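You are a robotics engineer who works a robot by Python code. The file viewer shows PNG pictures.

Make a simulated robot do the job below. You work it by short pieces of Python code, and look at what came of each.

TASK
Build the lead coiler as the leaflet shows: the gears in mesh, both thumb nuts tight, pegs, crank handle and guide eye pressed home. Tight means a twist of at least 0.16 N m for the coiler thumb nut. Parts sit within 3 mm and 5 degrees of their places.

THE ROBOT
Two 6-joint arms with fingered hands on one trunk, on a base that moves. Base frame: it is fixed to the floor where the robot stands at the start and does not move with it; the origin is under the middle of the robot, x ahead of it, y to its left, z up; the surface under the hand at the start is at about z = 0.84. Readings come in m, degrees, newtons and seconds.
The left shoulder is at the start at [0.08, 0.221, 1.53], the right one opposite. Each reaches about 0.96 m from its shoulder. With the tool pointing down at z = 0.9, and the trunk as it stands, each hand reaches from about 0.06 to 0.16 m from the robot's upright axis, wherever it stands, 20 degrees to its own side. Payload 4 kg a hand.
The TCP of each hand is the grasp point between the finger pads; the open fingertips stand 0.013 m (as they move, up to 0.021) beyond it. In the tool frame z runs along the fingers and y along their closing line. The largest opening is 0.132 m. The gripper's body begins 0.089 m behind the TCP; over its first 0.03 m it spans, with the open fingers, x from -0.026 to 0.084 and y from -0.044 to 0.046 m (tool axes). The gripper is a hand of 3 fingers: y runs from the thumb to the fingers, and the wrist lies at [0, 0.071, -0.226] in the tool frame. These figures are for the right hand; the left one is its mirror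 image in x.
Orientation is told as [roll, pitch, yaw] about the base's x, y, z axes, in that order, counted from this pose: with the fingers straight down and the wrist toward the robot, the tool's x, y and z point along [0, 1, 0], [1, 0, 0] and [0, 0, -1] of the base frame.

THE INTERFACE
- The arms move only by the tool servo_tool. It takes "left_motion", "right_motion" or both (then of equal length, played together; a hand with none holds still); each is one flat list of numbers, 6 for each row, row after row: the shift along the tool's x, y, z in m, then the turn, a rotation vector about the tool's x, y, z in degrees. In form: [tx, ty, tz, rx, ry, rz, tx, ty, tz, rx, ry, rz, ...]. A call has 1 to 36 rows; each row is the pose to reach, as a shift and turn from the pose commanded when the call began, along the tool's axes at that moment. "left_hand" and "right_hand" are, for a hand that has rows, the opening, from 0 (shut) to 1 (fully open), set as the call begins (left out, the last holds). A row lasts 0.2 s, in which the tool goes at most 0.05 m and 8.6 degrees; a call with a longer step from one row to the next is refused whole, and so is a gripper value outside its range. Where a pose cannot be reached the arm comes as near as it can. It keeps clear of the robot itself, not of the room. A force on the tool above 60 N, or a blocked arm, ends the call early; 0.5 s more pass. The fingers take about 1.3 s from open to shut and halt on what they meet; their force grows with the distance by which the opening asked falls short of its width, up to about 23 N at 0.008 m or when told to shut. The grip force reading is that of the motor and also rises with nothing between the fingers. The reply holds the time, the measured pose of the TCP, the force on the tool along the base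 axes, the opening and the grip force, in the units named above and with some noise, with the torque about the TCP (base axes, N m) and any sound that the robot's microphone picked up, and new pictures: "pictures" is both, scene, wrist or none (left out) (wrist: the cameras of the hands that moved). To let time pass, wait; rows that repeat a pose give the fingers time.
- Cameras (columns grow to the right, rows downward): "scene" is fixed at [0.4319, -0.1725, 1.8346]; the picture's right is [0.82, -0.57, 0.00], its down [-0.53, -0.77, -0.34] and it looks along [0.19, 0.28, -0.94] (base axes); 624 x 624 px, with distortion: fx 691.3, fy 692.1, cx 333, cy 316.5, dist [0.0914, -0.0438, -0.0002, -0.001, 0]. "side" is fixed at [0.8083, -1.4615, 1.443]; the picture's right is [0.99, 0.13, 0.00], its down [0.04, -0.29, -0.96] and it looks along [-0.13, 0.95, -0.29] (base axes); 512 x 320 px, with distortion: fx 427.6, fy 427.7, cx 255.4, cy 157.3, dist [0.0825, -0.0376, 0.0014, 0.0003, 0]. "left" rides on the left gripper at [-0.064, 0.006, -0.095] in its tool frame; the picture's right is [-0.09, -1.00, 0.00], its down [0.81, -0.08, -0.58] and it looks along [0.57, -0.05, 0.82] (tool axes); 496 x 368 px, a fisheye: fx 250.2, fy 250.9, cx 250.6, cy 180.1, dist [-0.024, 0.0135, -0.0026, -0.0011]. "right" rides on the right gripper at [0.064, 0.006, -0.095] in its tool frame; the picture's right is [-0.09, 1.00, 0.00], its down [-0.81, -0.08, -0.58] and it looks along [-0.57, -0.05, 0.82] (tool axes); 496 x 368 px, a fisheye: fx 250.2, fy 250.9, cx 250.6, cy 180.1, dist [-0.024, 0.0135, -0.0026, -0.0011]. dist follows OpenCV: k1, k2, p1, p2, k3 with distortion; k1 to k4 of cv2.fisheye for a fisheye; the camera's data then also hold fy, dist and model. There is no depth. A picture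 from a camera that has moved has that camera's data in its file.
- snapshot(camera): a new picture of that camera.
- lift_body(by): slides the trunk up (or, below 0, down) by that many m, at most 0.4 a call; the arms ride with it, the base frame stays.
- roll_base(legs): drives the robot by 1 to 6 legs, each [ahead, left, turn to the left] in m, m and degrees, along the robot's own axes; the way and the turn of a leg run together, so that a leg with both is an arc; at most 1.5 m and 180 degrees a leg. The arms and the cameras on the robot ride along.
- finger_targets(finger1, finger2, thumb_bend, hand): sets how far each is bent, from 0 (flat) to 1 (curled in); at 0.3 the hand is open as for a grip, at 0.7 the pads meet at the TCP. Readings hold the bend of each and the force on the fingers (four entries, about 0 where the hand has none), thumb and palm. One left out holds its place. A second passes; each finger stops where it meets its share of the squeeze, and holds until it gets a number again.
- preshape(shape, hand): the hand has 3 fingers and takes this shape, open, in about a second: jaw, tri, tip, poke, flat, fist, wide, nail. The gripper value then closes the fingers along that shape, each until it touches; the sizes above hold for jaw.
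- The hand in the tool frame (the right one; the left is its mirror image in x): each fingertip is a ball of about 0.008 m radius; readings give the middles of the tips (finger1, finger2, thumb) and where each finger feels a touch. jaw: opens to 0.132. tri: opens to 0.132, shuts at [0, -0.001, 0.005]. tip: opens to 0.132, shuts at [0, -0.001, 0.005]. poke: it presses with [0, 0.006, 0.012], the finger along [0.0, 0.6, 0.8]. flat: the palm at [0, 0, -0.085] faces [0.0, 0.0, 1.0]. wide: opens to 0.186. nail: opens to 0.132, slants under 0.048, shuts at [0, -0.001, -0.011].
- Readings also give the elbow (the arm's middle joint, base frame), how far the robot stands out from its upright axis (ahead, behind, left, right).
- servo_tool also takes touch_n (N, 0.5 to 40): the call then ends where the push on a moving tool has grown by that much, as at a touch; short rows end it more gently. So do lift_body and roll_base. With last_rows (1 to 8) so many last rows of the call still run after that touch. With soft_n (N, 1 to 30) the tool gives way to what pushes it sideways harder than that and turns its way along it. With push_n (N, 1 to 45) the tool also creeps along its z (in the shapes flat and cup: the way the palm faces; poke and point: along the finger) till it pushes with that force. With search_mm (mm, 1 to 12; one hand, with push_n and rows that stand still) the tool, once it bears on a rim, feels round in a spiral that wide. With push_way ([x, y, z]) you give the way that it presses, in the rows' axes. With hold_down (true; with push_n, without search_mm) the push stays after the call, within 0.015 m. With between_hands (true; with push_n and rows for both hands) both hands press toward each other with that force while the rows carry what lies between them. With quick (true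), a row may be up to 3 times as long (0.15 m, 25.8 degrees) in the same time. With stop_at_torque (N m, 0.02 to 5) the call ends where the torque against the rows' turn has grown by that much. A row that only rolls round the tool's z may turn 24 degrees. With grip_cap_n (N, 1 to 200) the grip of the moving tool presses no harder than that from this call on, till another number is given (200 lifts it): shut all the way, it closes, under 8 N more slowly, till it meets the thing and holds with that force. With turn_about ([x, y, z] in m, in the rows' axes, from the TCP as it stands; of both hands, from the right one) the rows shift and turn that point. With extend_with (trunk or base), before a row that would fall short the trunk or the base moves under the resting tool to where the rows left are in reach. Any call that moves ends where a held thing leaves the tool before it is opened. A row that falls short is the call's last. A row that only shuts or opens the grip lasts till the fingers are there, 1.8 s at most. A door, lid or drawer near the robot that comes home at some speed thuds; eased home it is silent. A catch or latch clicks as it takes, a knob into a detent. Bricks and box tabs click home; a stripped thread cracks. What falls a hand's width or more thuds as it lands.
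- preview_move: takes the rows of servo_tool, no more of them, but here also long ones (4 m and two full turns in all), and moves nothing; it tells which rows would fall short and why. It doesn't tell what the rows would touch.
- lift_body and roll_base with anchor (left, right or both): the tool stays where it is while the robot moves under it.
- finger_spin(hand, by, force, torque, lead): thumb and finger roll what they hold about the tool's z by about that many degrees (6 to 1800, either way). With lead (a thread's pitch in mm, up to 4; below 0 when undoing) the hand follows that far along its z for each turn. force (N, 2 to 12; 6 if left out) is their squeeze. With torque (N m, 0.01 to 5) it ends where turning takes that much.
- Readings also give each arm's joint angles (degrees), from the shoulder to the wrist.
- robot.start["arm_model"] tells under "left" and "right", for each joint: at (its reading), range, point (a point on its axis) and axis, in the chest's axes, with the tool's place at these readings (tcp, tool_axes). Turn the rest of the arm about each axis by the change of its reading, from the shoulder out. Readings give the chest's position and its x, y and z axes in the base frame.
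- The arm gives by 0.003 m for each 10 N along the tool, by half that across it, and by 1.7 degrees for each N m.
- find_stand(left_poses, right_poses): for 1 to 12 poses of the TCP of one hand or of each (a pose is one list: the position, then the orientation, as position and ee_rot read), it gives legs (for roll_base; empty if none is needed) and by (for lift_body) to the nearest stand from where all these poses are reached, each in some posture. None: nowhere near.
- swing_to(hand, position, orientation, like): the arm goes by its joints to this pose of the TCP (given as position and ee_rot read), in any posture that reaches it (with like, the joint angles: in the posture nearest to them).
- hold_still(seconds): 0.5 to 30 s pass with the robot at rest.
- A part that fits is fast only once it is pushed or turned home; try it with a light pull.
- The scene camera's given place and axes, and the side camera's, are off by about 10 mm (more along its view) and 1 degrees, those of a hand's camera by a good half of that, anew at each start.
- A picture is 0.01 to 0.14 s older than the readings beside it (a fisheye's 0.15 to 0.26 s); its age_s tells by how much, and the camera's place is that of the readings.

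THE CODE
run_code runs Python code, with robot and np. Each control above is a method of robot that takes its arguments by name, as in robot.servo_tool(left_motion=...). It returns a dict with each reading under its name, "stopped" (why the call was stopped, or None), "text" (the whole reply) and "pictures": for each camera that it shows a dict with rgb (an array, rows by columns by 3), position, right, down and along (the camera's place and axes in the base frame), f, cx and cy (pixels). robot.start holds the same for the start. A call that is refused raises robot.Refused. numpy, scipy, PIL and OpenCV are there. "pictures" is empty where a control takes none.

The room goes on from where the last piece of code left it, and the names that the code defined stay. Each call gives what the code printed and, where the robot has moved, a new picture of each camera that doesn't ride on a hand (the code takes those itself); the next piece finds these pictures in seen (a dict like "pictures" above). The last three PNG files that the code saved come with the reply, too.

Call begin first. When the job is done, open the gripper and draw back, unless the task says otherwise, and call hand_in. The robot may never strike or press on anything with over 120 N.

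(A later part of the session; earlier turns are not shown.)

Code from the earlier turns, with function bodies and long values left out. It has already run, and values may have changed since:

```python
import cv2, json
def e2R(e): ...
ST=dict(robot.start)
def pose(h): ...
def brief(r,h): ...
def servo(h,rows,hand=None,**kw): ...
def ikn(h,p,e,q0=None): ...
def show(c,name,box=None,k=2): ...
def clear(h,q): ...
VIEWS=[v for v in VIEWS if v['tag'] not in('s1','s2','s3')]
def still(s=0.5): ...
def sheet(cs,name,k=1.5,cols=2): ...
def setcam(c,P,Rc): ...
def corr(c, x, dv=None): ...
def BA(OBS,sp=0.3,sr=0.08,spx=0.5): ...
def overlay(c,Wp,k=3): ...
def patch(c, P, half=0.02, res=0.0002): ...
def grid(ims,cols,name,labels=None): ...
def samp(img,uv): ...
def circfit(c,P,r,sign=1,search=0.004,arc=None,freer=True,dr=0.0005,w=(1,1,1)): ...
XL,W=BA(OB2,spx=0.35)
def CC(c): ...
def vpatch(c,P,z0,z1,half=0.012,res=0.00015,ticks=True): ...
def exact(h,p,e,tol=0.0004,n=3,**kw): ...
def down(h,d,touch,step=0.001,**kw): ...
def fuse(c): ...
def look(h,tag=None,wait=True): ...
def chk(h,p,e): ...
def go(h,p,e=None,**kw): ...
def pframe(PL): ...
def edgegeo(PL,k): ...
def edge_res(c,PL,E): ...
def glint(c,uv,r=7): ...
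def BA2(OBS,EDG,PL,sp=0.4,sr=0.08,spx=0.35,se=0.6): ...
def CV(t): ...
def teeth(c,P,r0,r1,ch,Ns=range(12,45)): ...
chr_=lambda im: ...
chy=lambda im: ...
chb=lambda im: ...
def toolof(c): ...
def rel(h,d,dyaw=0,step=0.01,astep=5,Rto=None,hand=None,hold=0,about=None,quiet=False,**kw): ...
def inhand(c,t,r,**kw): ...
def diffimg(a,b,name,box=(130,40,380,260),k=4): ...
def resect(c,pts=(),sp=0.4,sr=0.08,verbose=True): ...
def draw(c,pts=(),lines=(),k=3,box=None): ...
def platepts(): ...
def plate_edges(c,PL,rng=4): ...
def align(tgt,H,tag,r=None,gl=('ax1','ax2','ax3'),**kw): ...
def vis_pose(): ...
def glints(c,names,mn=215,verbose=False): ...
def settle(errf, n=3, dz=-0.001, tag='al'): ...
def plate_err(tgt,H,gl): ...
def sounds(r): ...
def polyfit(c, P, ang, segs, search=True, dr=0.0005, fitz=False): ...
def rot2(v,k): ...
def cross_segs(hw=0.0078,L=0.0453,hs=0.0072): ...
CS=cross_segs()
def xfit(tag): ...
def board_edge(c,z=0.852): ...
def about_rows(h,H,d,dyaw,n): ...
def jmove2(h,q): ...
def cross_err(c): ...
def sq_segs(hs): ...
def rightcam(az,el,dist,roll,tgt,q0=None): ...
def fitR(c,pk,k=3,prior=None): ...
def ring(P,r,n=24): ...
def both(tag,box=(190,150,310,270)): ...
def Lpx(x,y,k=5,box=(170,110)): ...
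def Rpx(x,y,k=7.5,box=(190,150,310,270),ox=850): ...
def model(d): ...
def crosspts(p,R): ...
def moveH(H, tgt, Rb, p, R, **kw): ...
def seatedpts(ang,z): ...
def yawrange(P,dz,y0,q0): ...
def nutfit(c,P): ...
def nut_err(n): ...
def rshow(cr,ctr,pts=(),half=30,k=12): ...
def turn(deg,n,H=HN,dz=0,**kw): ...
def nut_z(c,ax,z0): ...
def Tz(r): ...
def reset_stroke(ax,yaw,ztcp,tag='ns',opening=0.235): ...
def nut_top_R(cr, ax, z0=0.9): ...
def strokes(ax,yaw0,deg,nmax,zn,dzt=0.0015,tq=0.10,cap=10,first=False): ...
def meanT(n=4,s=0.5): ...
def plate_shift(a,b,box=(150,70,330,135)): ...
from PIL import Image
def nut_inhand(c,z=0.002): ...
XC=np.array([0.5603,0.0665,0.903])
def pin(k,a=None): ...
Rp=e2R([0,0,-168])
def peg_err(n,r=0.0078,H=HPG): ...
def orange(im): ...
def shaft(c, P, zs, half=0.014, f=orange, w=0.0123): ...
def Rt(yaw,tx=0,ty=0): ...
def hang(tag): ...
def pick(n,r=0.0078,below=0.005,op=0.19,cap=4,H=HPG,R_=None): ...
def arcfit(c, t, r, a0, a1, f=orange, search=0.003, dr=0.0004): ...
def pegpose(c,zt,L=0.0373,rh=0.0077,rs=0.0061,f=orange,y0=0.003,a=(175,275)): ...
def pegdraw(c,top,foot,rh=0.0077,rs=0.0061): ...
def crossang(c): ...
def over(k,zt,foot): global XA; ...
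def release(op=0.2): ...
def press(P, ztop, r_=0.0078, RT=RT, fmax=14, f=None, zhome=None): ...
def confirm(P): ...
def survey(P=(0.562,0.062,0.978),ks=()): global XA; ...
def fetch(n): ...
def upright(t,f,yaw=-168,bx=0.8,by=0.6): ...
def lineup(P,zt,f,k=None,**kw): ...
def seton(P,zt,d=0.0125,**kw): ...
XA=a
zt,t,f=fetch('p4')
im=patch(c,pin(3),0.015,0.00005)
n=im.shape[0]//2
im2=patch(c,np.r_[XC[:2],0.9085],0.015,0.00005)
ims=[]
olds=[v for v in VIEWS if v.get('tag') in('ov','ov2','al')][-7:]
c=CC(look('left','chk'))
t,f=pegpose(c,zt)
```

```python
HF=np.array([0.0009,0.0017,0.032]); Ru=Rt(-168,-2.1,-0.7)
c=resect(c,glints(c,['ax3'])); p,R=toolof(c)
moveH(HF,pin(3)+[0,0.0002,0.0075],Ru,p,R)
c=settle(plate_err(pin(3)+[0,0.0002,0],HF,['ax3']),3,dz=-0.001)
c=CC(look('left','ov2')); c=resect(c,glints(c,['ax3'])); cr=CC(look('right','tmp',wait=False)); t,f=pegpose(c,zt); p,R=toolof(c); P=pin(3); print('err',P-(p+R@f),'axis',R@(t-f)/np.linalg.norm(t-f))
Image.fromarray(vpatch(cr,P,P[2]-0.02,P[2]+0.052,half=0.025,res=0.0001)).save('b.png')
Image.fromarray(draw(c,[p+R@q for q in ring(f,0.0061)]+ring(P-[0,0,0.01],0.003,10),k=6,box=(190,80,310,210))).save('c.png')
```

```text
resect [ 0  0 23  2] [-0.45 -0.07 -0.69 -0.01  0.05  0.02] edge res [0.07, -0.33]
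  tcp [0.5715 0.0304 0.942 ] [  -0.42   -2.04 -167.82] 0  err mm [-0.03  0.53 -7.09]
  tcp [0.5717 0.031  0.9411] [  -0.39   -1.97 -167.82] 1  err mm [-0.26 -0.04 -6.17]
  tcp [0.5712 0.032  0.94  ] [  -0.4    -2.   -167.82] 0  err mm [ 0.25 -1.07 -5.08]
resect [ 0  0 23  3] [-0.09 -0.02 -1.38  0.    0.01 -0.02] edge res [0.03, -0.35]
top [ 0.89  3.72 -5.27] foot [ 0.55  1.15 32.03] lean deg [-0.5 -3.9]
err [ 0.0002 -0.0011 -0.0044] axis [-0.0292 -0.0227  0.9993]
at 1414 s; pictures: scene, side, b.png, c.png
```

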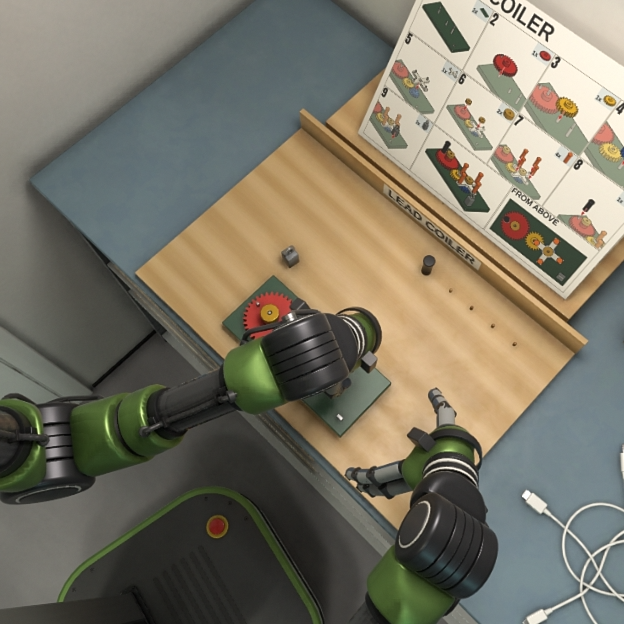

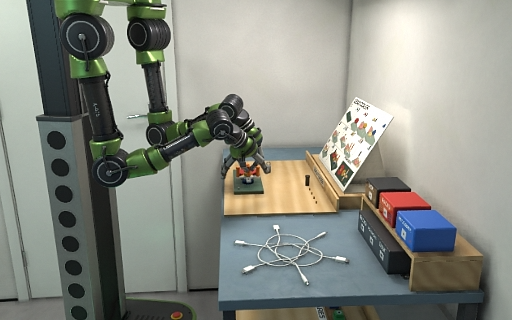

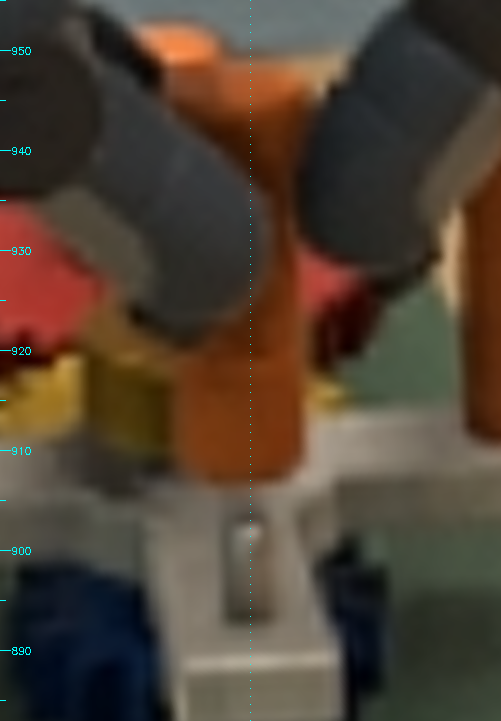

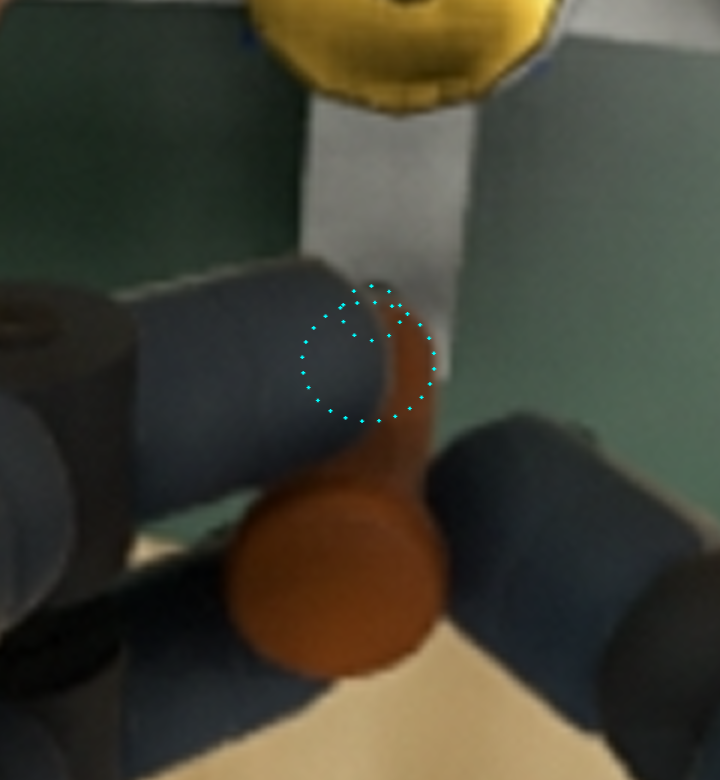

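```python
rel('left',[0.0008,-0.001,-0.0015],hold=1)
c=CC(look('left','ov2')); c=resect(c,glints(c,['ax3'],mn=180)); cr=CC(look('right','tmp',wait=False)); t,f=pegpose(c,zt); p,R=toolof(c); e=P-(p+R@f); print('err',e)
Image.fromarray(vpatch(cr,P,P[2]-0.02,P[2]+0.052,half=0.025,res=0.0001)).save('a.png')
if np.linalg.norm(e[:2])<0.0011: seton(P,zt,d=0.0095)
```

```text
left t=1414.9 p [0.5723 0.0294 0.9379] e [-0.4, -2.0, -167.8] F [-0.3, 0.3, -0.1] T [0.04, 0.0, 0.03] w 0.0049 g 3.3 stop: None
resect [ 0  0 22  1] [ 0.04 -0.02 -0.14  0.    0.01 -0.02] edge res [0.01, -0.12]
top [ 0.84  3.62 -5.27] foot [ 0.58  1.05 32.03] lean deg [-0.4 -4. ]
err [-0.0013  0.0007 -0.0027]
at 1415 s; pictures: scene, side, a.png
```

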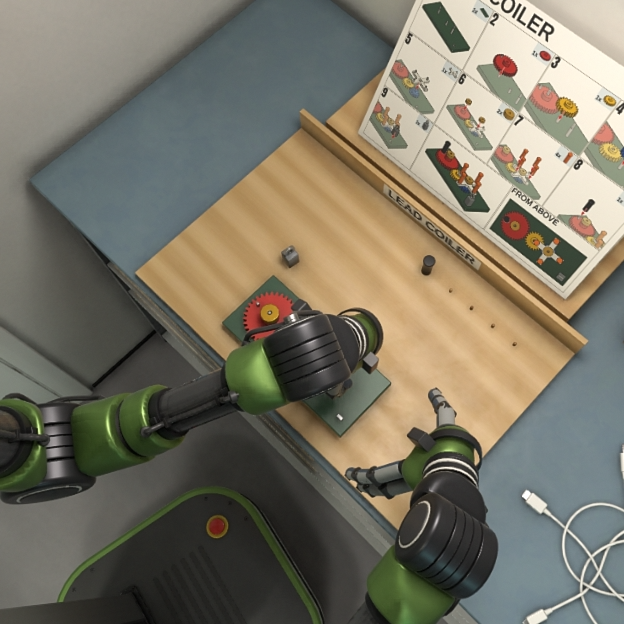

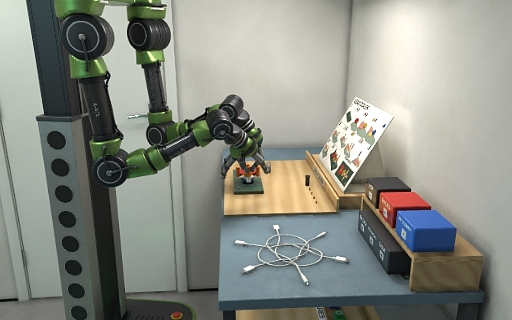

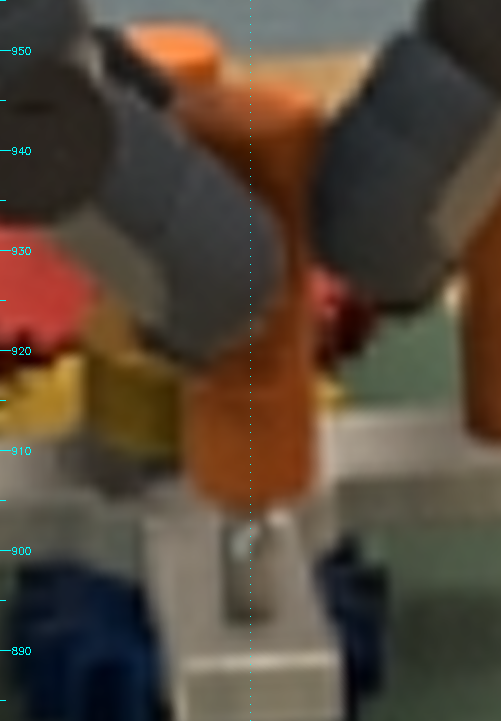

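```python
rel('left',[-0.0003,0.0004,-0.001],hold=1)
seton(P,zt,d=0.0085)
```

```text
left t=1416.0 p [0.5729 0.0306 0.9383] e [-0.4, -2.0, -167.8] F [0.8, -1.2, 0.3] T [-0.02, -0.01, 0.03] w 0.0049 g 2.4 stop: None
left t=1419.2 p [0.5715 0.0303 0.9303] e [-0.4, -2.0, -167.8] F [-1.1, 0.9, 2.6] T [-0.05, 0.02, 0.03] w 0.0042 g 4.0 stop: None
resect [ 0  0 21  4] [ 0.11  0.02 -0.63  0.   -0.01 -0.  ] edge res [0.02, -0.22]
top [ 1.18  3.72 -5.27] foot [ 1.28  1.8  32.03] lean deg [ 0.2 -3. ]
foot [0.5693 0.0292 0.8974] top [0.5687 0.0289 0.9347] pin [0.5689 0.0295 0.903 ] [-0.02, 0.05, 2.77]
at 1420 s; pictures: scene, side, b.png, c.png
```

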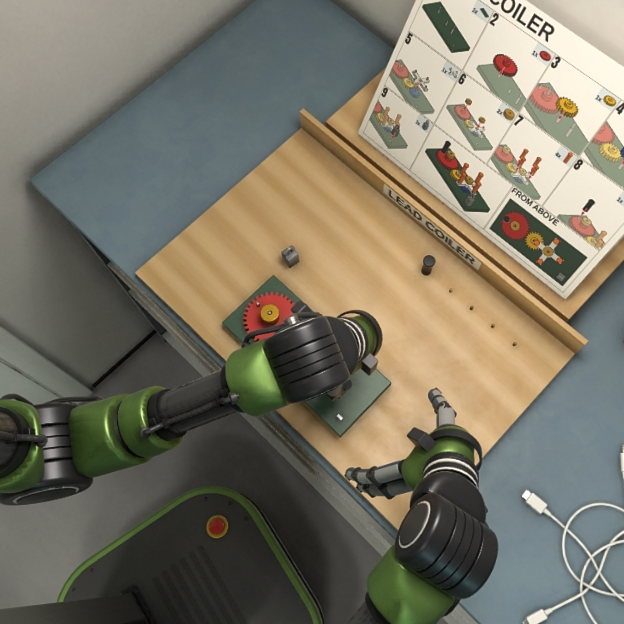

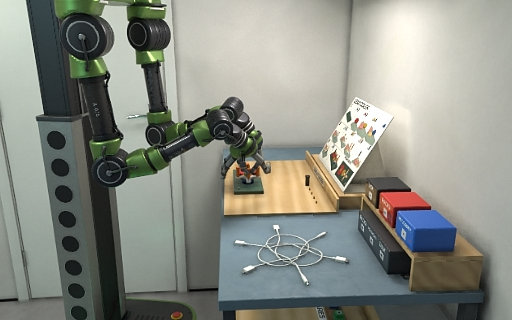

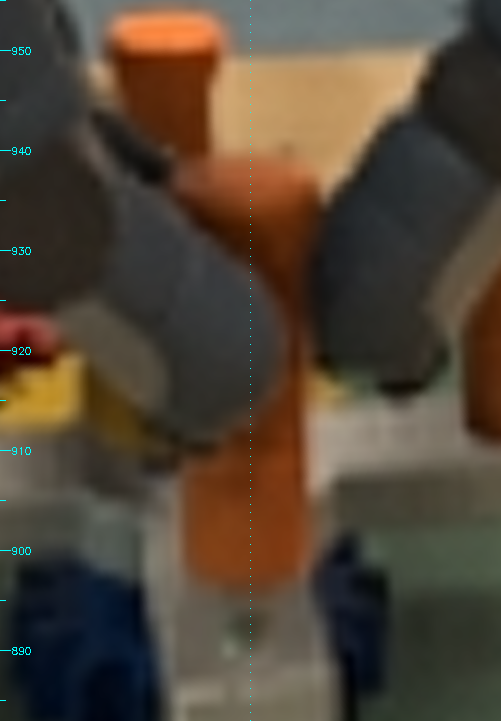

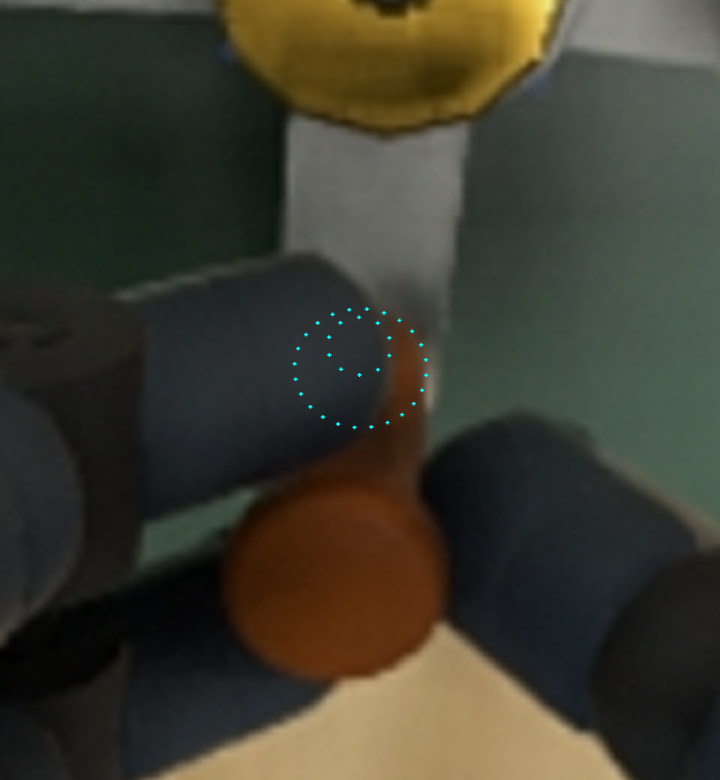

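```python
release()
sn=press(pin(3),0.936)
```

```text
head off its pin, mm [0.6 1.8]
  tcp [0.5537 0.0263 0.9552] [   0.11    9.91 -168.07] 0  err mm [ 0.19  0.51 -7.38]
  tcp [0.5536 0.0264 0.9539] [   0.1     9.86 -168.07] 0  err mm [ 0.3   0.42 -6.03]
left t=1432.0 p [0.5534 0.0266 0.9503] e [0.2, 9.9, -168.1] F [0.2, -0.1, 1.8] T [0.0, 0.0, 0.0] w 0.0061 g 0.1 stop: stopped in row 9 (left hand): the force on the tool changed by as much as was asked; the commanded pose now lies on the row's line, as far along as the tool got
left t=1433.6 p [0.5538 0.0261 0.9487] e [0.2, 10.2, -168.1] F [0.3, -0.7, 5.4] T [0.0, -0.1, 0.0] w 0.007 g 0.0 stop: None
  nail [0.569  0.0292 0.937 ] [0.35, -0.59, 4.66]
left t=1435.7 p [0.5546 0.0261 0.9476] e [0.2, 10.3, -168.1] F [-0.2, -0.7, 6.9] T [-0.02, -0.12, -0.04] w 0.0072 g 0.0 stop: None
  nail [0.5696 0.0291 0.9361] [0.43, -1.36, 8.14]
left t=1437.8 p [0.5548 0.0249 0.9466] e [0.3, 10.5, -168.1] F [0.0, -2.2, 12.6] T [0.0, -0.24, -0.01] w 0.0066 g 0.0 stop: None
  nail [0.5694 0.0288 0.9348] [0.31, -2.6, 11.66]
left t=1439.7 p [0.5555 0.0253 0.9448] e [0.3, 10.6, -168.2] F [0.1, -2.6, 12.3] T [-0.03, -0.21, -0.02] w 0.0073 g 0.2 stop: None
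  nail [0.57   0.0288 0.9319] [0.25, -3.16, 13.02]
left t=1441.6 p [0.5549 0.0256 0.942 ] e [0.3, 10.8, -168.2] F [0.0, -2.4, 14.2] T [0.02, -0.25, -0.04] w 0.0073 g 0.1 stop: None
SOUND ['heard: snap']
  nail [0.5699 0.0285 0.9308] [0.19, -2.1, 15.61]
snapped True
at 1442 s; pictures: scene, side, b.png
```

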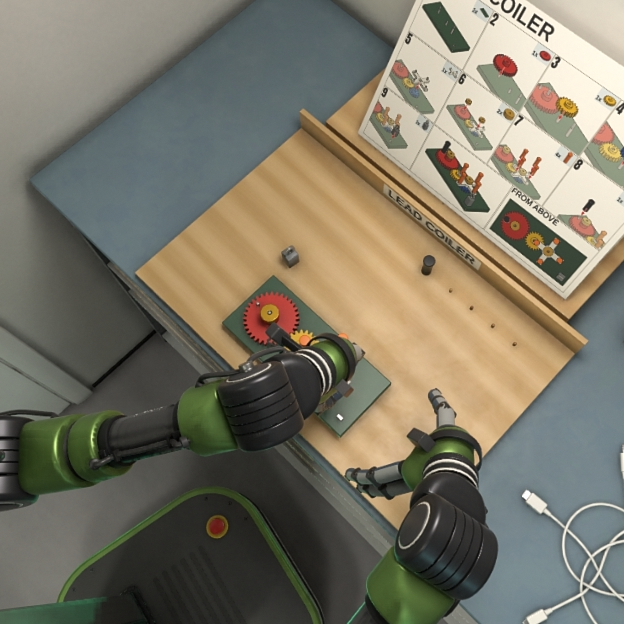

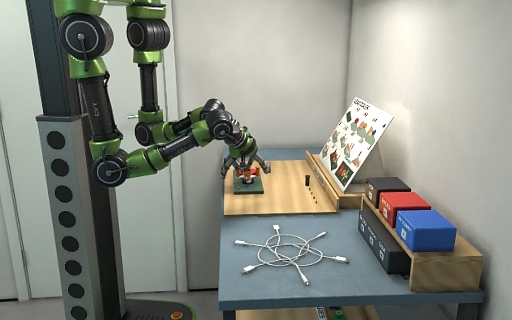

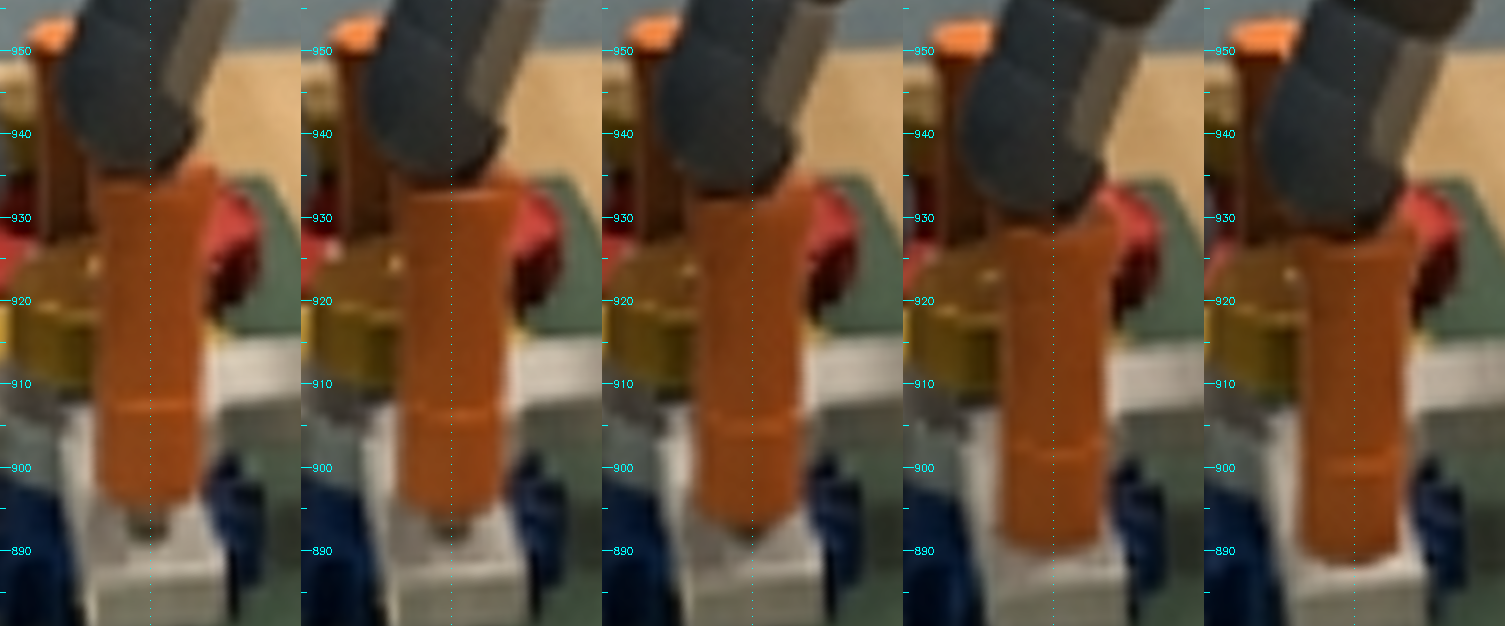

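```python
rel('left',[0,0,0.014],step=0.002,quiet=True); rel('left',[0,0,0.02],step=0.005,quiet=True)
c,a=survey(ks=(0,1,2,3)); XA=a
go('left',[0.62,0.13,1.05],[0,0,-165],hand=0.25)
q,e=ikn('left',[0.60,0.15,1.05],[0,0,140],[5,10,0,125,25,-100,140]); print(q,e,clear('left',q))
jmove2('left',q)
for yaw in (140,150,160,166):
    for P in ([0.786,0.112,0.885],[0.786,0.112,0.97],[0.532,0.204,0.91],[0.532,0.204,0.96]):
        q,e=ikn('left',P,[0,0,yaw]); print(yaw,P,q.round(0),round(e,2))
```

```text
resect [19  0  0  0] [ 0.   -0.02  0.01 -0.   -0.01 -0.01] edge res [-0.0]
cross 13.552320048508058
0 head off, mm [0.7 0.7]
1 head off, mm [0.7 0.2]
2 head off, mm [0.6 0.7]
3 head off, mm [0.5 1.3]
left t=1448.9 p [0.6196 0.1302 1.0493] e [0.0, -0.1, -165.2] F [-0.1, 0.2, 0.4] T [0.0, -0.04, -0.01] w 0.0316 g 0.1 stop: None
[   8.4846   11.6209    0.      125.6669   29.982  -105.9803  148.197 ] 3.2862439724638984e-13 (np.float64(0.208583568952279), np.float64(1.0360180554388558))
left t=1455.6 p [0.7507 0.1109 1.1497] e [-1.1, -75.7, -10.8] F [0.5, 0.1, -0.1] T [-0.01, -0.01, 0.02] w 0.0333 g 0.0 stop: None
[1.9, 11.4, 0.0, 125.9, 8.4, -102.1, -9.4]
left t=1461.9 p [0.6044 0.1496 1.049 ] e [0.1, -0.2, 140.1] F [-0.3, 0.4, 0.0] T [-0.02, 0.01, 0.0] w 0.0333 g 0.1 stop: None
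[8.5, 11.5, 0.0, 125.9, 29.9, -105.9, 148.3]
140 [0.786, 0.112, 0.885] [  2.  28.   0.  70.  27. -69. 135.] 0.0
140 [0.786, 0.112, 0.97] [  2.  30.   0.  81.  26. -81. 141.] 0.0
140 [0.532, 0.204, 0.91] [ 20.  -7.   0. 121.  34. -91. 128.] 0.0
140 [0.532, 0.204, 0.96] [ 20.  -4.   0. 127.  34. -98. 133.] 0.0
150 [0.786, 0.112, 0.885] [  1.  27.   0.  72.  21. -65. 146.] 0.0
150 [0.786, 0.112, 0.97] [  1.  29.   0.  83.  20. -77. 151.] 0.0
150 [0.532, 0.204, 0.91] [ 19.  -9.   0. 122.  29. -85. 137.] 0.0
150 [0.532, 0.204, 0.96] [ 19.  -6.   0. 128.  29. -93. 141.] 0.0
160 [0.786, 0.112, 0.885] [ -0.  26.   0.  74.  14. -62. 158.] 0.0
160 [0.786, 0.112, 0.97] [ -0.  28.   0.  84.  13. -75. 161.] 0.0
160 [0.532, 0.204, 0.91] [ 17. -10.   0. 124.  23. -81. 146.] 0.0
160 [0.532, 0.204, 0.96] [ 17.  -7.   0. 130.  23. -89. 150.] 0.0
166 [0.786, 0.112, 0.885] [ -1.  26.   0.  74.   9. -61. 166.] 0.0
166 [0.786, 0.112, 0.97] [ -1.  28.   0.  85.   8. -74. 168.] 0.0
166 [0.532, 0.204, 0.91] [ 16. -11.   0. 124.  19. -78. 152.] 0.0
166 [0.532, 0.204, 0.96] [ 16.  -7.   0. 130.  19. -87. 155.] 0.0
at 1462 s; pictures: scene, side, b.png, a.png
```

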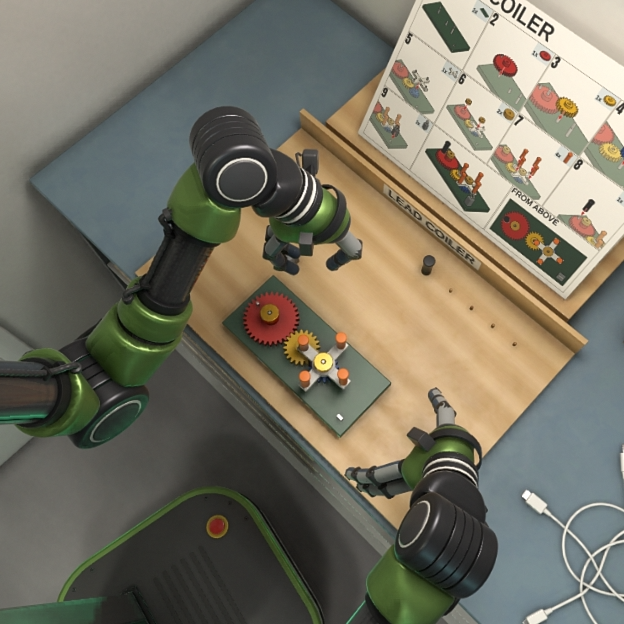

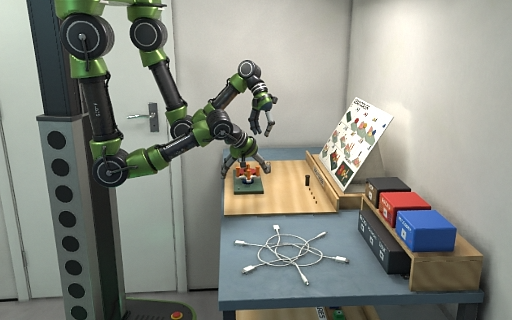

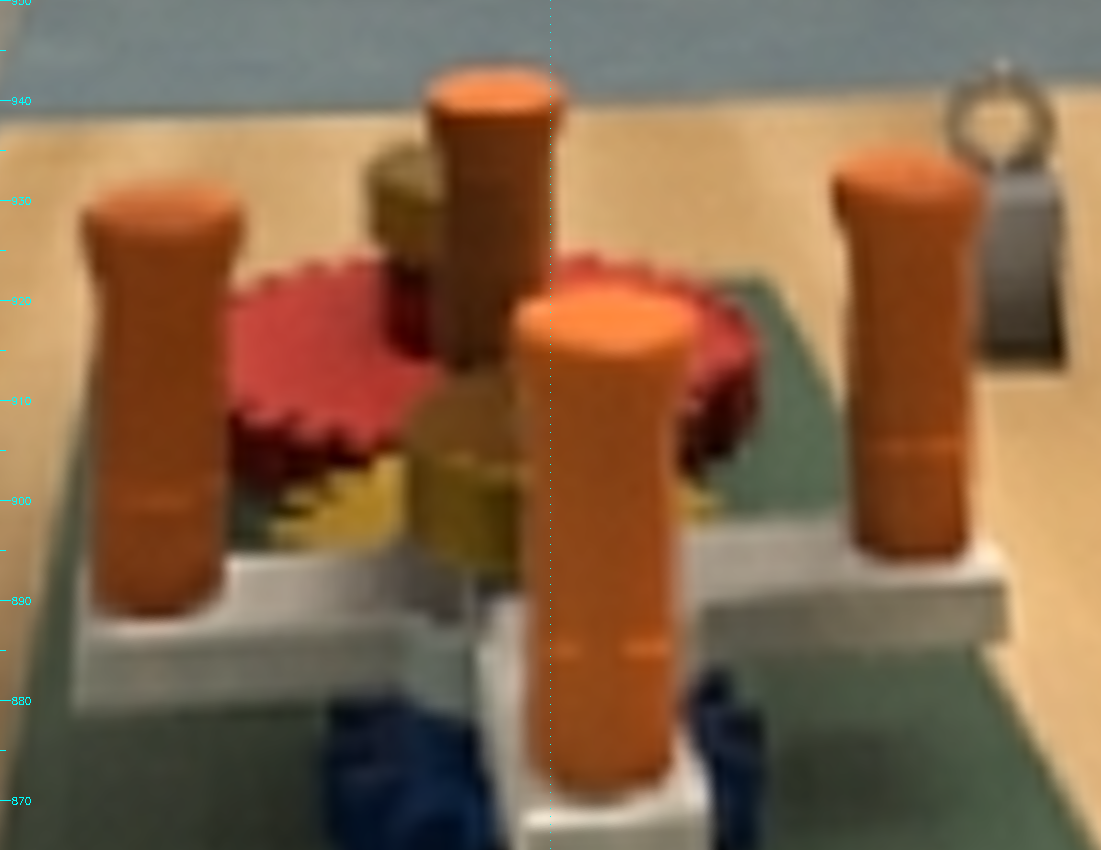

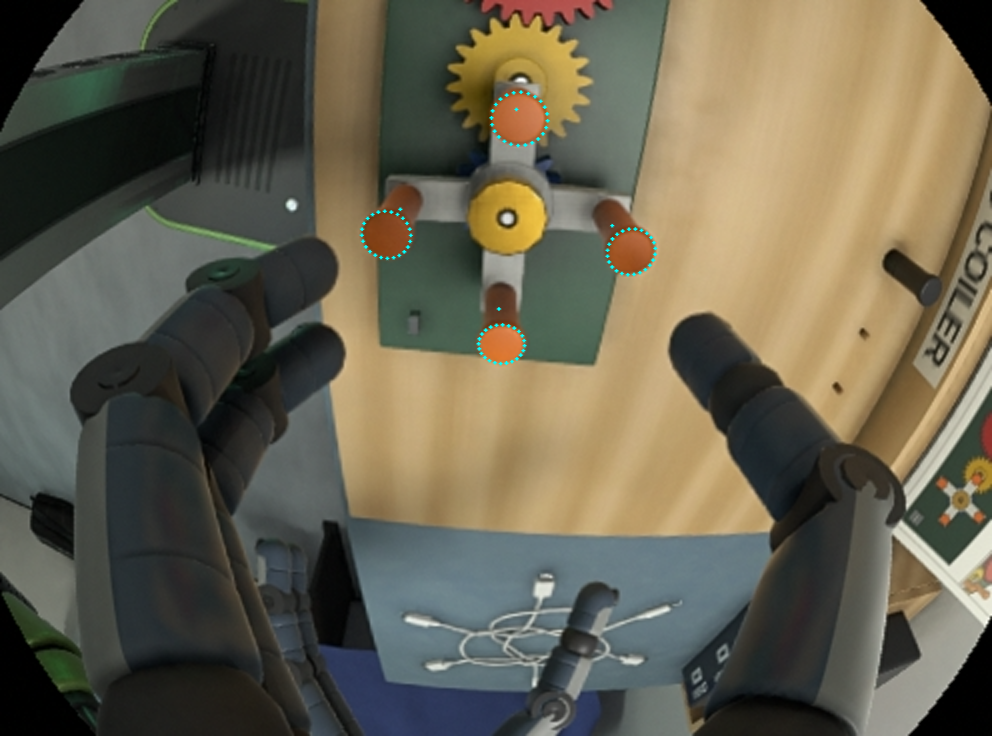

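```python
Rh=e2R([0,0,160])
cs=[]
for P,tag in (([0.52,0.16,0.965],'rp1'),([0.535,0.20,0.94],'rp2'),([0.535,0.235,0.935],'rp3')):
    go('left',P,Rh,hand=0.5,step=0.015,quiet=True)
    c=CC(look('left',tag)); c=resect(c,glints(c,['ax1'])); cs.append(c)
P0=np.r_[W['ax1'][:2]+0.0285*np.array([np.cos(np.radians(103)),np.sin(np.radians(103))]),0.887]; print(P0)
ims=[]
for c in cs:
    im=patch(c,P0,0.012,0.00005); n=im.shape[0]//2; cv2.circle(im,(n,n),60,(0,255,255),1); ims.append(im)
Image.fromarray(np.hstack(ims)).save('a.png')
sheet(cs,'b.png',k=1,cols=3)
```

```text
resect [13  0  0 40] [ 0.75  0.7   0.06 -0.03 -0.15  0.03] edge res [0.1, -0.04]
resect [10  0  0 37] [ 0.26  0.05 -0.12  0.01 -0.04  0.01] edge res [0.0, -0.01]
resect [ 8  0  0 40] [ 0.01 -0.05  0.09 -0.02  0.    0.02] edge res [0.02, 0.01]
[0.5317 0.2035 0.887 ]
at 1468 s; pictures: scene, side, a.png, b.png
```

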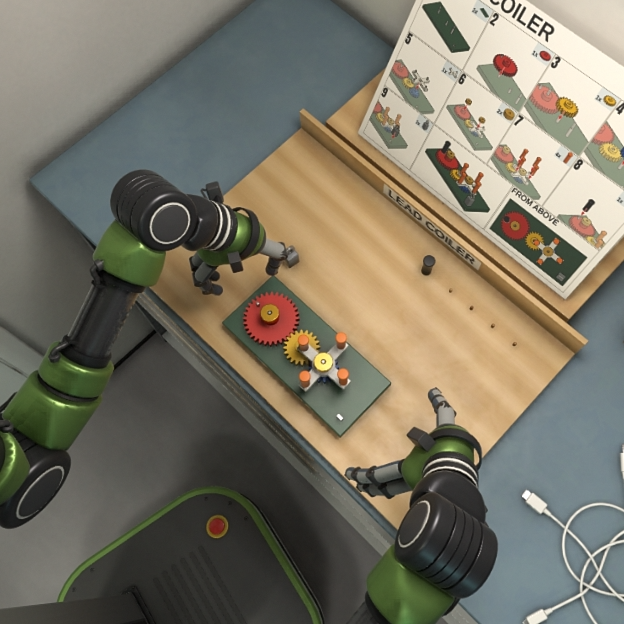

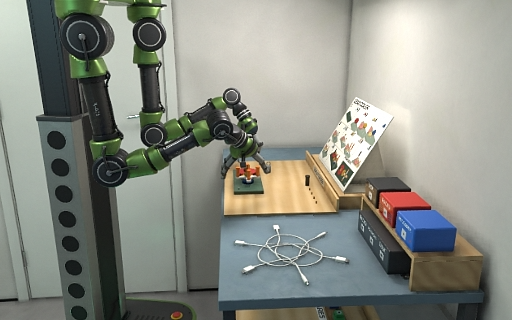

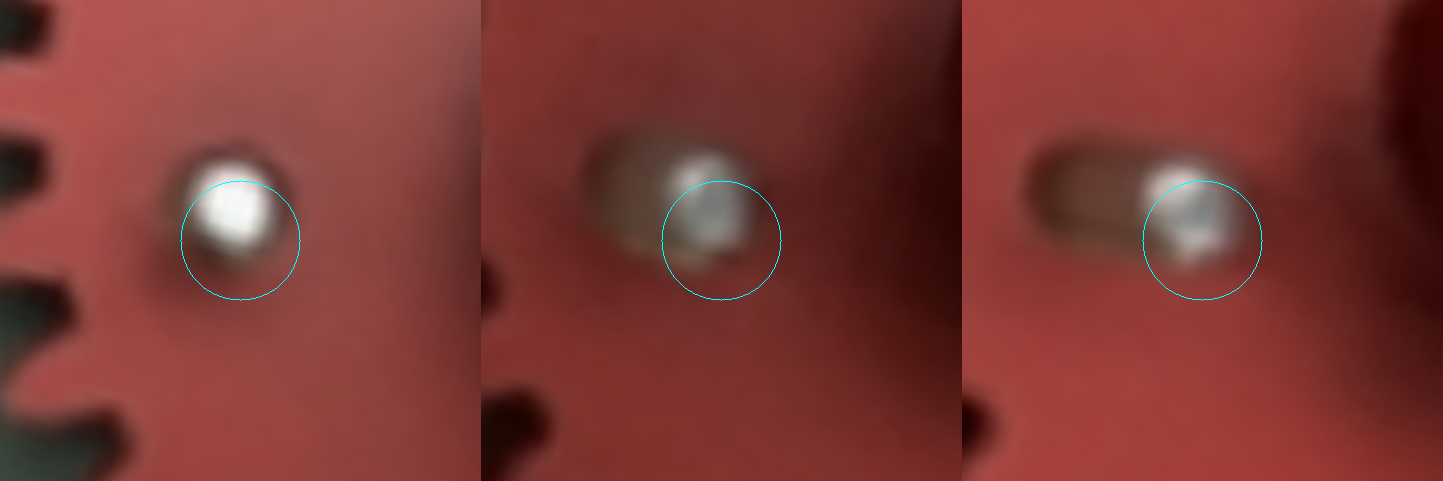

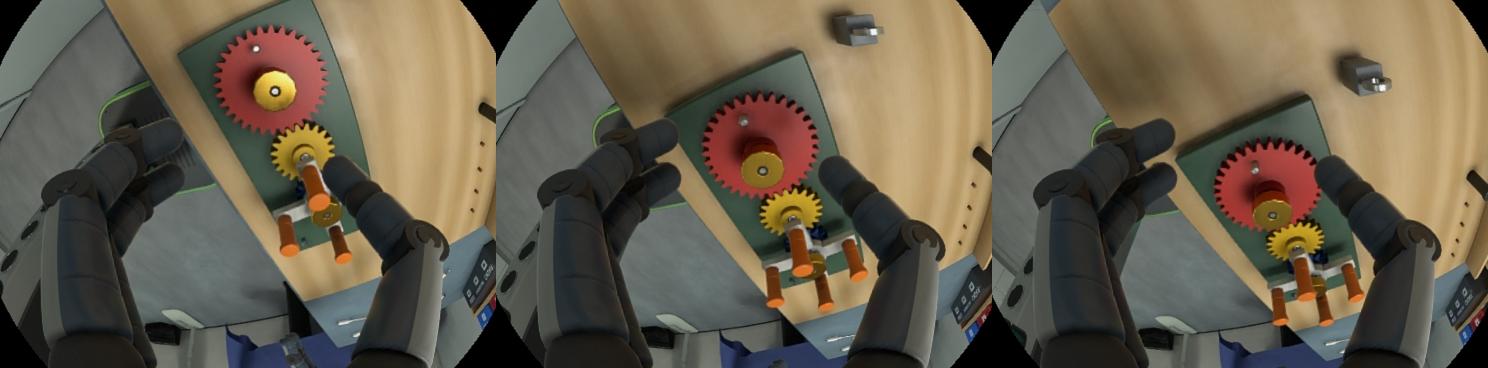

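```python
RP=np.array([0.5334,0.2040,0.887])
Rg=e2R([0,0,150]); HH=np.array([0,0.003,0])
go('left',[0.55,0.22,0.975],Rh,hand=0.23,quiet=True)
go('left',np.r_[W['handle'][:2]-(Rg@HH)[:2],0.972],Rg,quiet=True)
go('left',np.r_[W['handle'][:2]-(Rg@HH)[:2],0.91],Rg,step=0.012,quiet=True)
c=settle(peg_err('handle',0.0094,HH),2,dz=-0.002)
print(circfit(c,W['handle'],0.0094,sign=0,arc=110,search=0.003))
p,R=pose('left'); rel('left',[0,0,W['handle'][2]-0.002-p[2]],step=0.003,quiet=True)
c=settle(peg_err('handle',0.0094,HH),3,dz=-0.001)
c=CC(look('left','hc')); zt=toolof(c)[0][2]-W['handle'][2]
def dark(im): return -im[...,0].astype(float)/100
t,f=pegpose(c,zt,L=0.0386,rh=0.0094,rs=0.0075,f=dark)
Image.fromarray(pegdraw(c,t,f,0.0094,0.0075)).save('a.png'); show(c,'b.png')
```

```text
tcp [0.7879 0.1102 0.9102] peg [0.786  0.1108 0.8906] 11.88  err mm [  0.69  -0.88 -19.58]
  tcp [0.7887 0.1096 0.9076] peg [0.786  0.1115 0.8906] 11.98  err mm [ -0.14   0.38 -16.98]
(array([0.786 , 0.1114, 0.8906]), np.float64(9.387188382858604), np.float64(11.976526840061263))
  tcp [0.7889 0.1103 0.8885] peg [0.7869 0.1119 0.8906] 12.28  err mm [0.63 0.11 2.14]
  tcp [0.7889 0.1105 0.888 ] peg [0.7857 0.1116 0.8906] 12.25  err mm [-0.57 -0.42  2.6 ]
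  tcp [0.7883 0.1101 0.887 ] peg [0.7855 0.1112 0.8906] 12.44  err mm [-0.18 -0.4   3.59]
top [-0.05  2.66 -4.95] foot [-0.27  2.34 33.65] lean deg [-0.3 -0.5]
at 1481 s; pictures: scene, side, a.png, b.png
```

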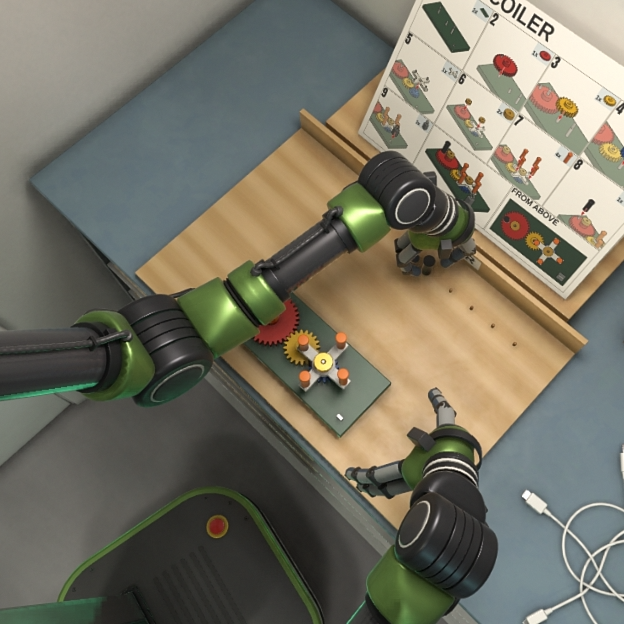

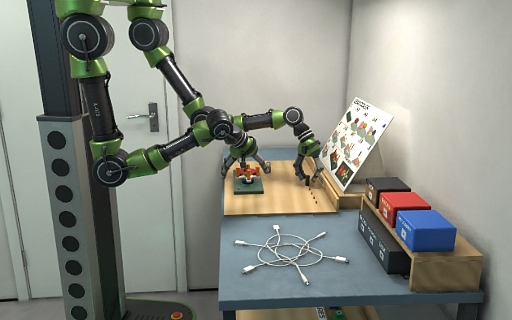

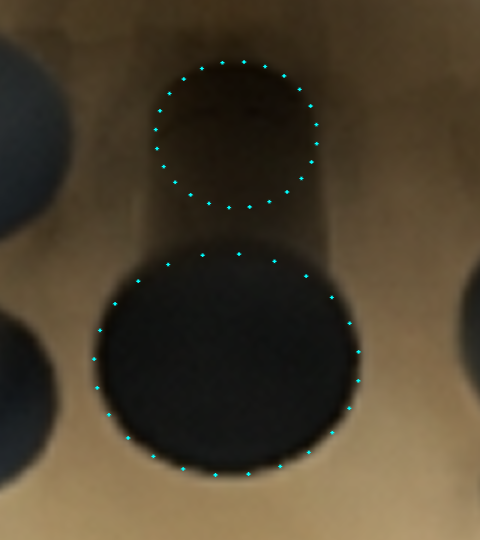

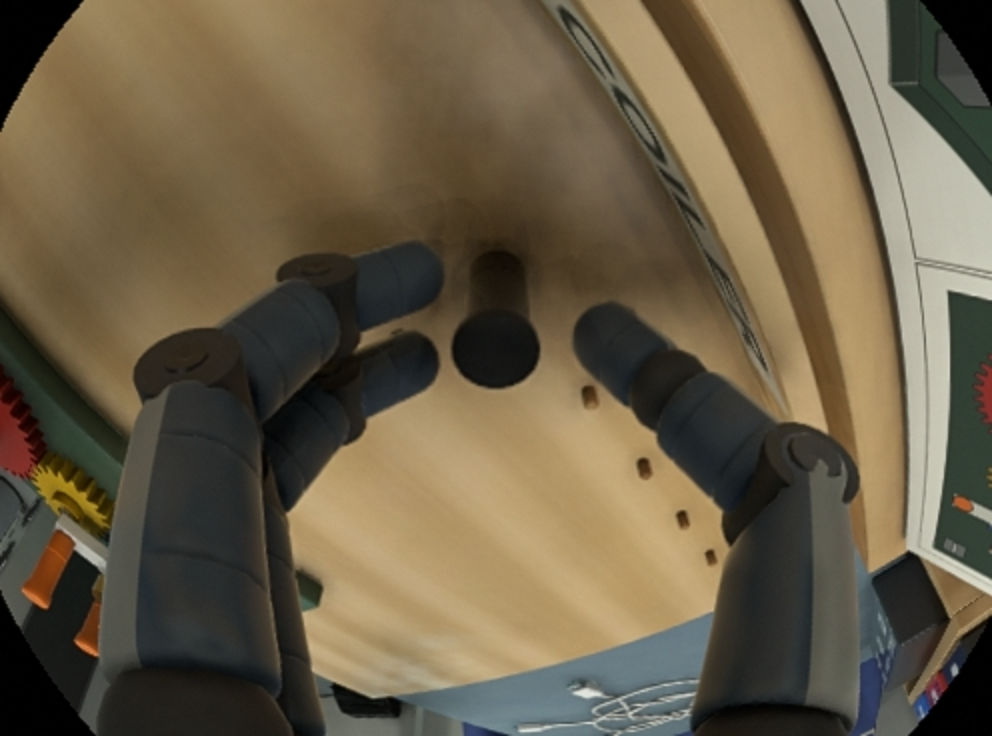

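```python
rel('left',[0,0,-0.0015],hold=1,quiet=True)
c=CC(look('left','hc2')); 
rr=servo('left',[0.]*36,hand=0.0,grip_cap_n=5); brief(rr,'left'); print(rr['left_fingertips'])
c0=CC(look('left','hd')); zt=(toolof(c0)[0][2]+toolof(c)[0][2])/2-W['handle'][2]; print(zt)
rel('left',[0,0,0.016],step=0.0015,quiet=True)
c2=CC(look('left','hf')); print(ST['left_fingertips'],ST['left_finger forces'])
rel('left',[0,0,0.075],step=0.008,quiet=True)
c3=CC(look('left','hg')); ims=[]
HK=dict(L=0.0386,rh=0.0094,rs=0.0075,f=dark,a=(190,280))
def gam(im): return (255*(im/255.)**0.55).astype(np.uint8)
for x in (c,c0,c2,c3):
    t,f=pegpose(x,zt,**HK); ims.append(gam(pegdraw(x,t,f,0.0094,0.0075)))
sheet(ims,'a.png',k=0.8,cols=4); print(ST['left_fingertips'],ST['left_finger forces'])
```

```text
left t=1484.4 p [0.7877 0.1101 0.8848] e [-0.1, 0.0, 150.0] F [0.1, 0.4, 0.1] T [-0.01, -0.02, 0.03] w 0.0067 g 4.0 stop: None
[[-0.0114, 0.0118, 0.0042], [0.0126, 0.0129, 0.0046], [0.0004, -0.0119, 0.0039]]
-0.005623917655307786
[[-0.0114, 0.0118, 0.0042], [0.0126, 0.0129, 0.0046], [0.0004, -0.0119, 0.0039]] [1.9, 1.8, 0.0, 0.0, 3.2, 0.0]
top [-0.27  3.33 -5.62] foot [-0.5   2.99 32.98] lean deg [-0.3 -0.5]
top [ 0.71  3.17 -5.62] foot [-0.2   2.97 32.98] lean deg [-1.4 -0.3]
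top [ 0.77  3.2  -5.62] foot [ 0.03  2.65 32.98] lean deg [-1.1 -0.8]
top [ 0.73  3.17 -5.62] foot [-0.15  2.72 32.98] lean deg [-1.3 -0.7]
[[-0.0114, 0.0118, 0.0042], [0.0126, 0.0129, 0.0046], [0.0004, -0.0119, 0.0039]] [2.0, 1.8, 0.0, 0.1, 3.3, 0.0]
at 1491 s; pictures: scene, side, a.png
```

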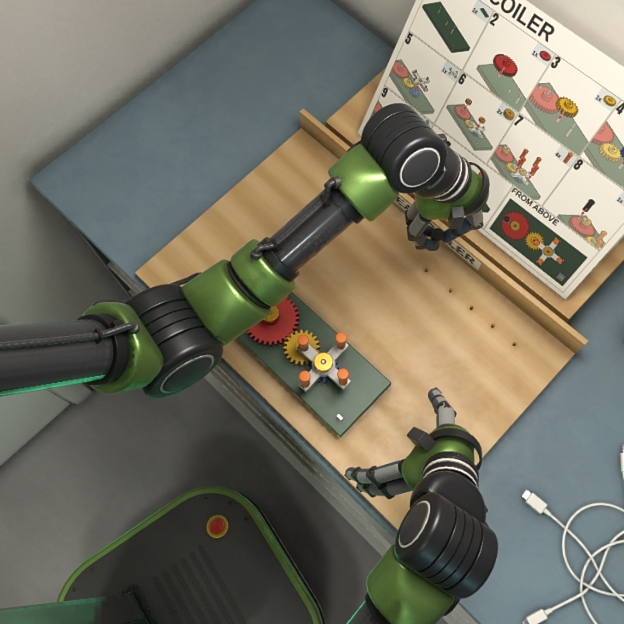

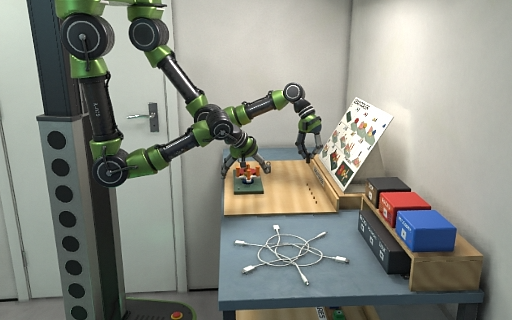

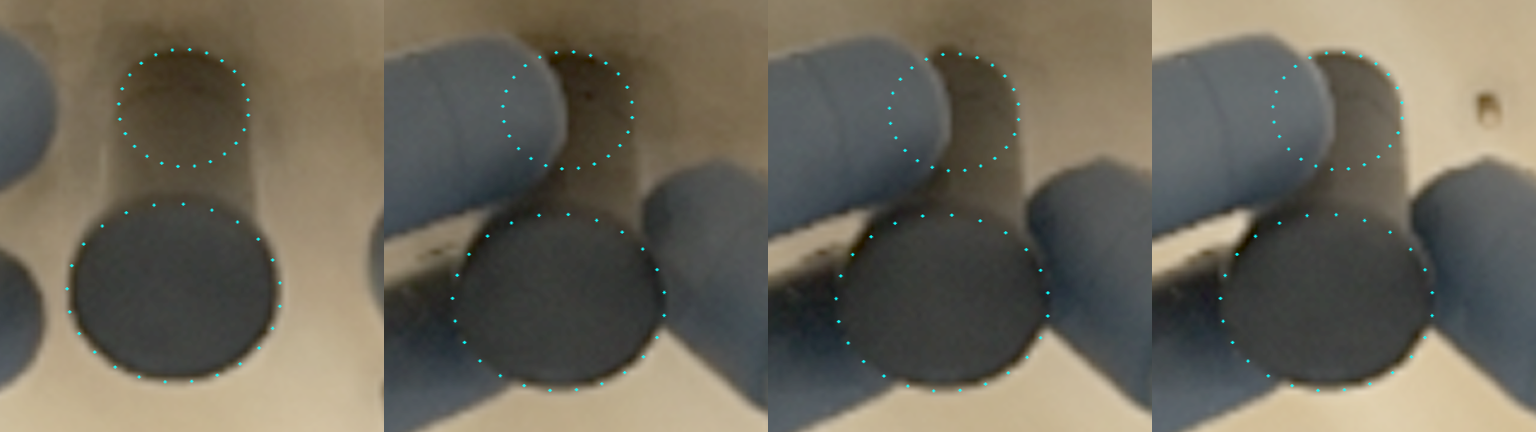

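```python
HF=np.array([-0.0001,0.0027,0.033]); Ru=Rt(163,-0.3,0.8)
go('left',np.r_[RP[:2]-(Ru@HF)[:2],0.976],Ru,step=0.012,quiet=True)
c=CC(look('left','hov')); c=resect(c,glints(c,['ax1'])); t,f=pegpose(c,zt,**HK); p,R=toolof(c)
im=patch(c,RP,0.012,0.00005); n=im.shape[0]//2; cv2.circle(im,(n,n),60,(0,255,255),1); Image.fromarray(im).save('a.png')
moveH(HF,RP+[0,0,0.010],Ru,p,R,step=0.004)
c=settle(plate_err(RP,HF,['ax1']),4,dz=-0.0013)
c=CC(look('left','hov2')); c=resect(c,glints(c,['ax1'])); t,f=pegpose(c,zt,**HK); p,R=toolof(c); print('err',RP-(p+R@f),RP-(p+R@HF))
Image.fromarray(gam(draw(c,[p+R@q for q in ring(f,0.0075)]+ring(RP-[0,0,0.01],0.003,10),k=6,box=(190,80,310,210)))).save('c.png')
Image.fromarray(draw(c,platepts(),k=2)).save('b.png')
```

```text
resect [14  0  0 20] [ 0.79  0.12 -0.24  0.04 -0.1   0.05] edge res [0.01, -0.04]
top [ 0.96  3.31 -5.62] foot [ 1.1   2.24 32.98] lean deg [ 0.2 -1.6]
  tcp [0.536  0.2033 0.9293] [  0.55  -0.39 162.8 ] 0  err mm [ 0.3   0.05 -9.28]
  tcp [0.5364 0.2039 0.928 ] [  0.6   -0.41 162.82] 0  err mm [-0.14 -0.49 -7.99]
  tcp [0.5358 0.2033 0.9263] [  0.61  -0.35 162.85] 0  err mm [ 0.41  0.13 -6.33]
  tcp [0.5358 0.2033 0.9254] [  0.61  -0.41 162.83] 0  err mm [ 0.48  0.11 -5.46]
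resect [ 7  0  0 27] [ 0.64  0.04 -0.15  0.01 -0.06  0.04] edge res [0.01, -0.01]
top [ 0.92  3.   -5.62] foot [ 0.59  2.58 32.98] lean deg [-0.5 -0.6]
err [-0.0002  0.0006 -0.0036] [-0.0003 -0.0001 -0.0036]
at 1505 s; pictures: scene, side, a.png, c.png, b.png
```

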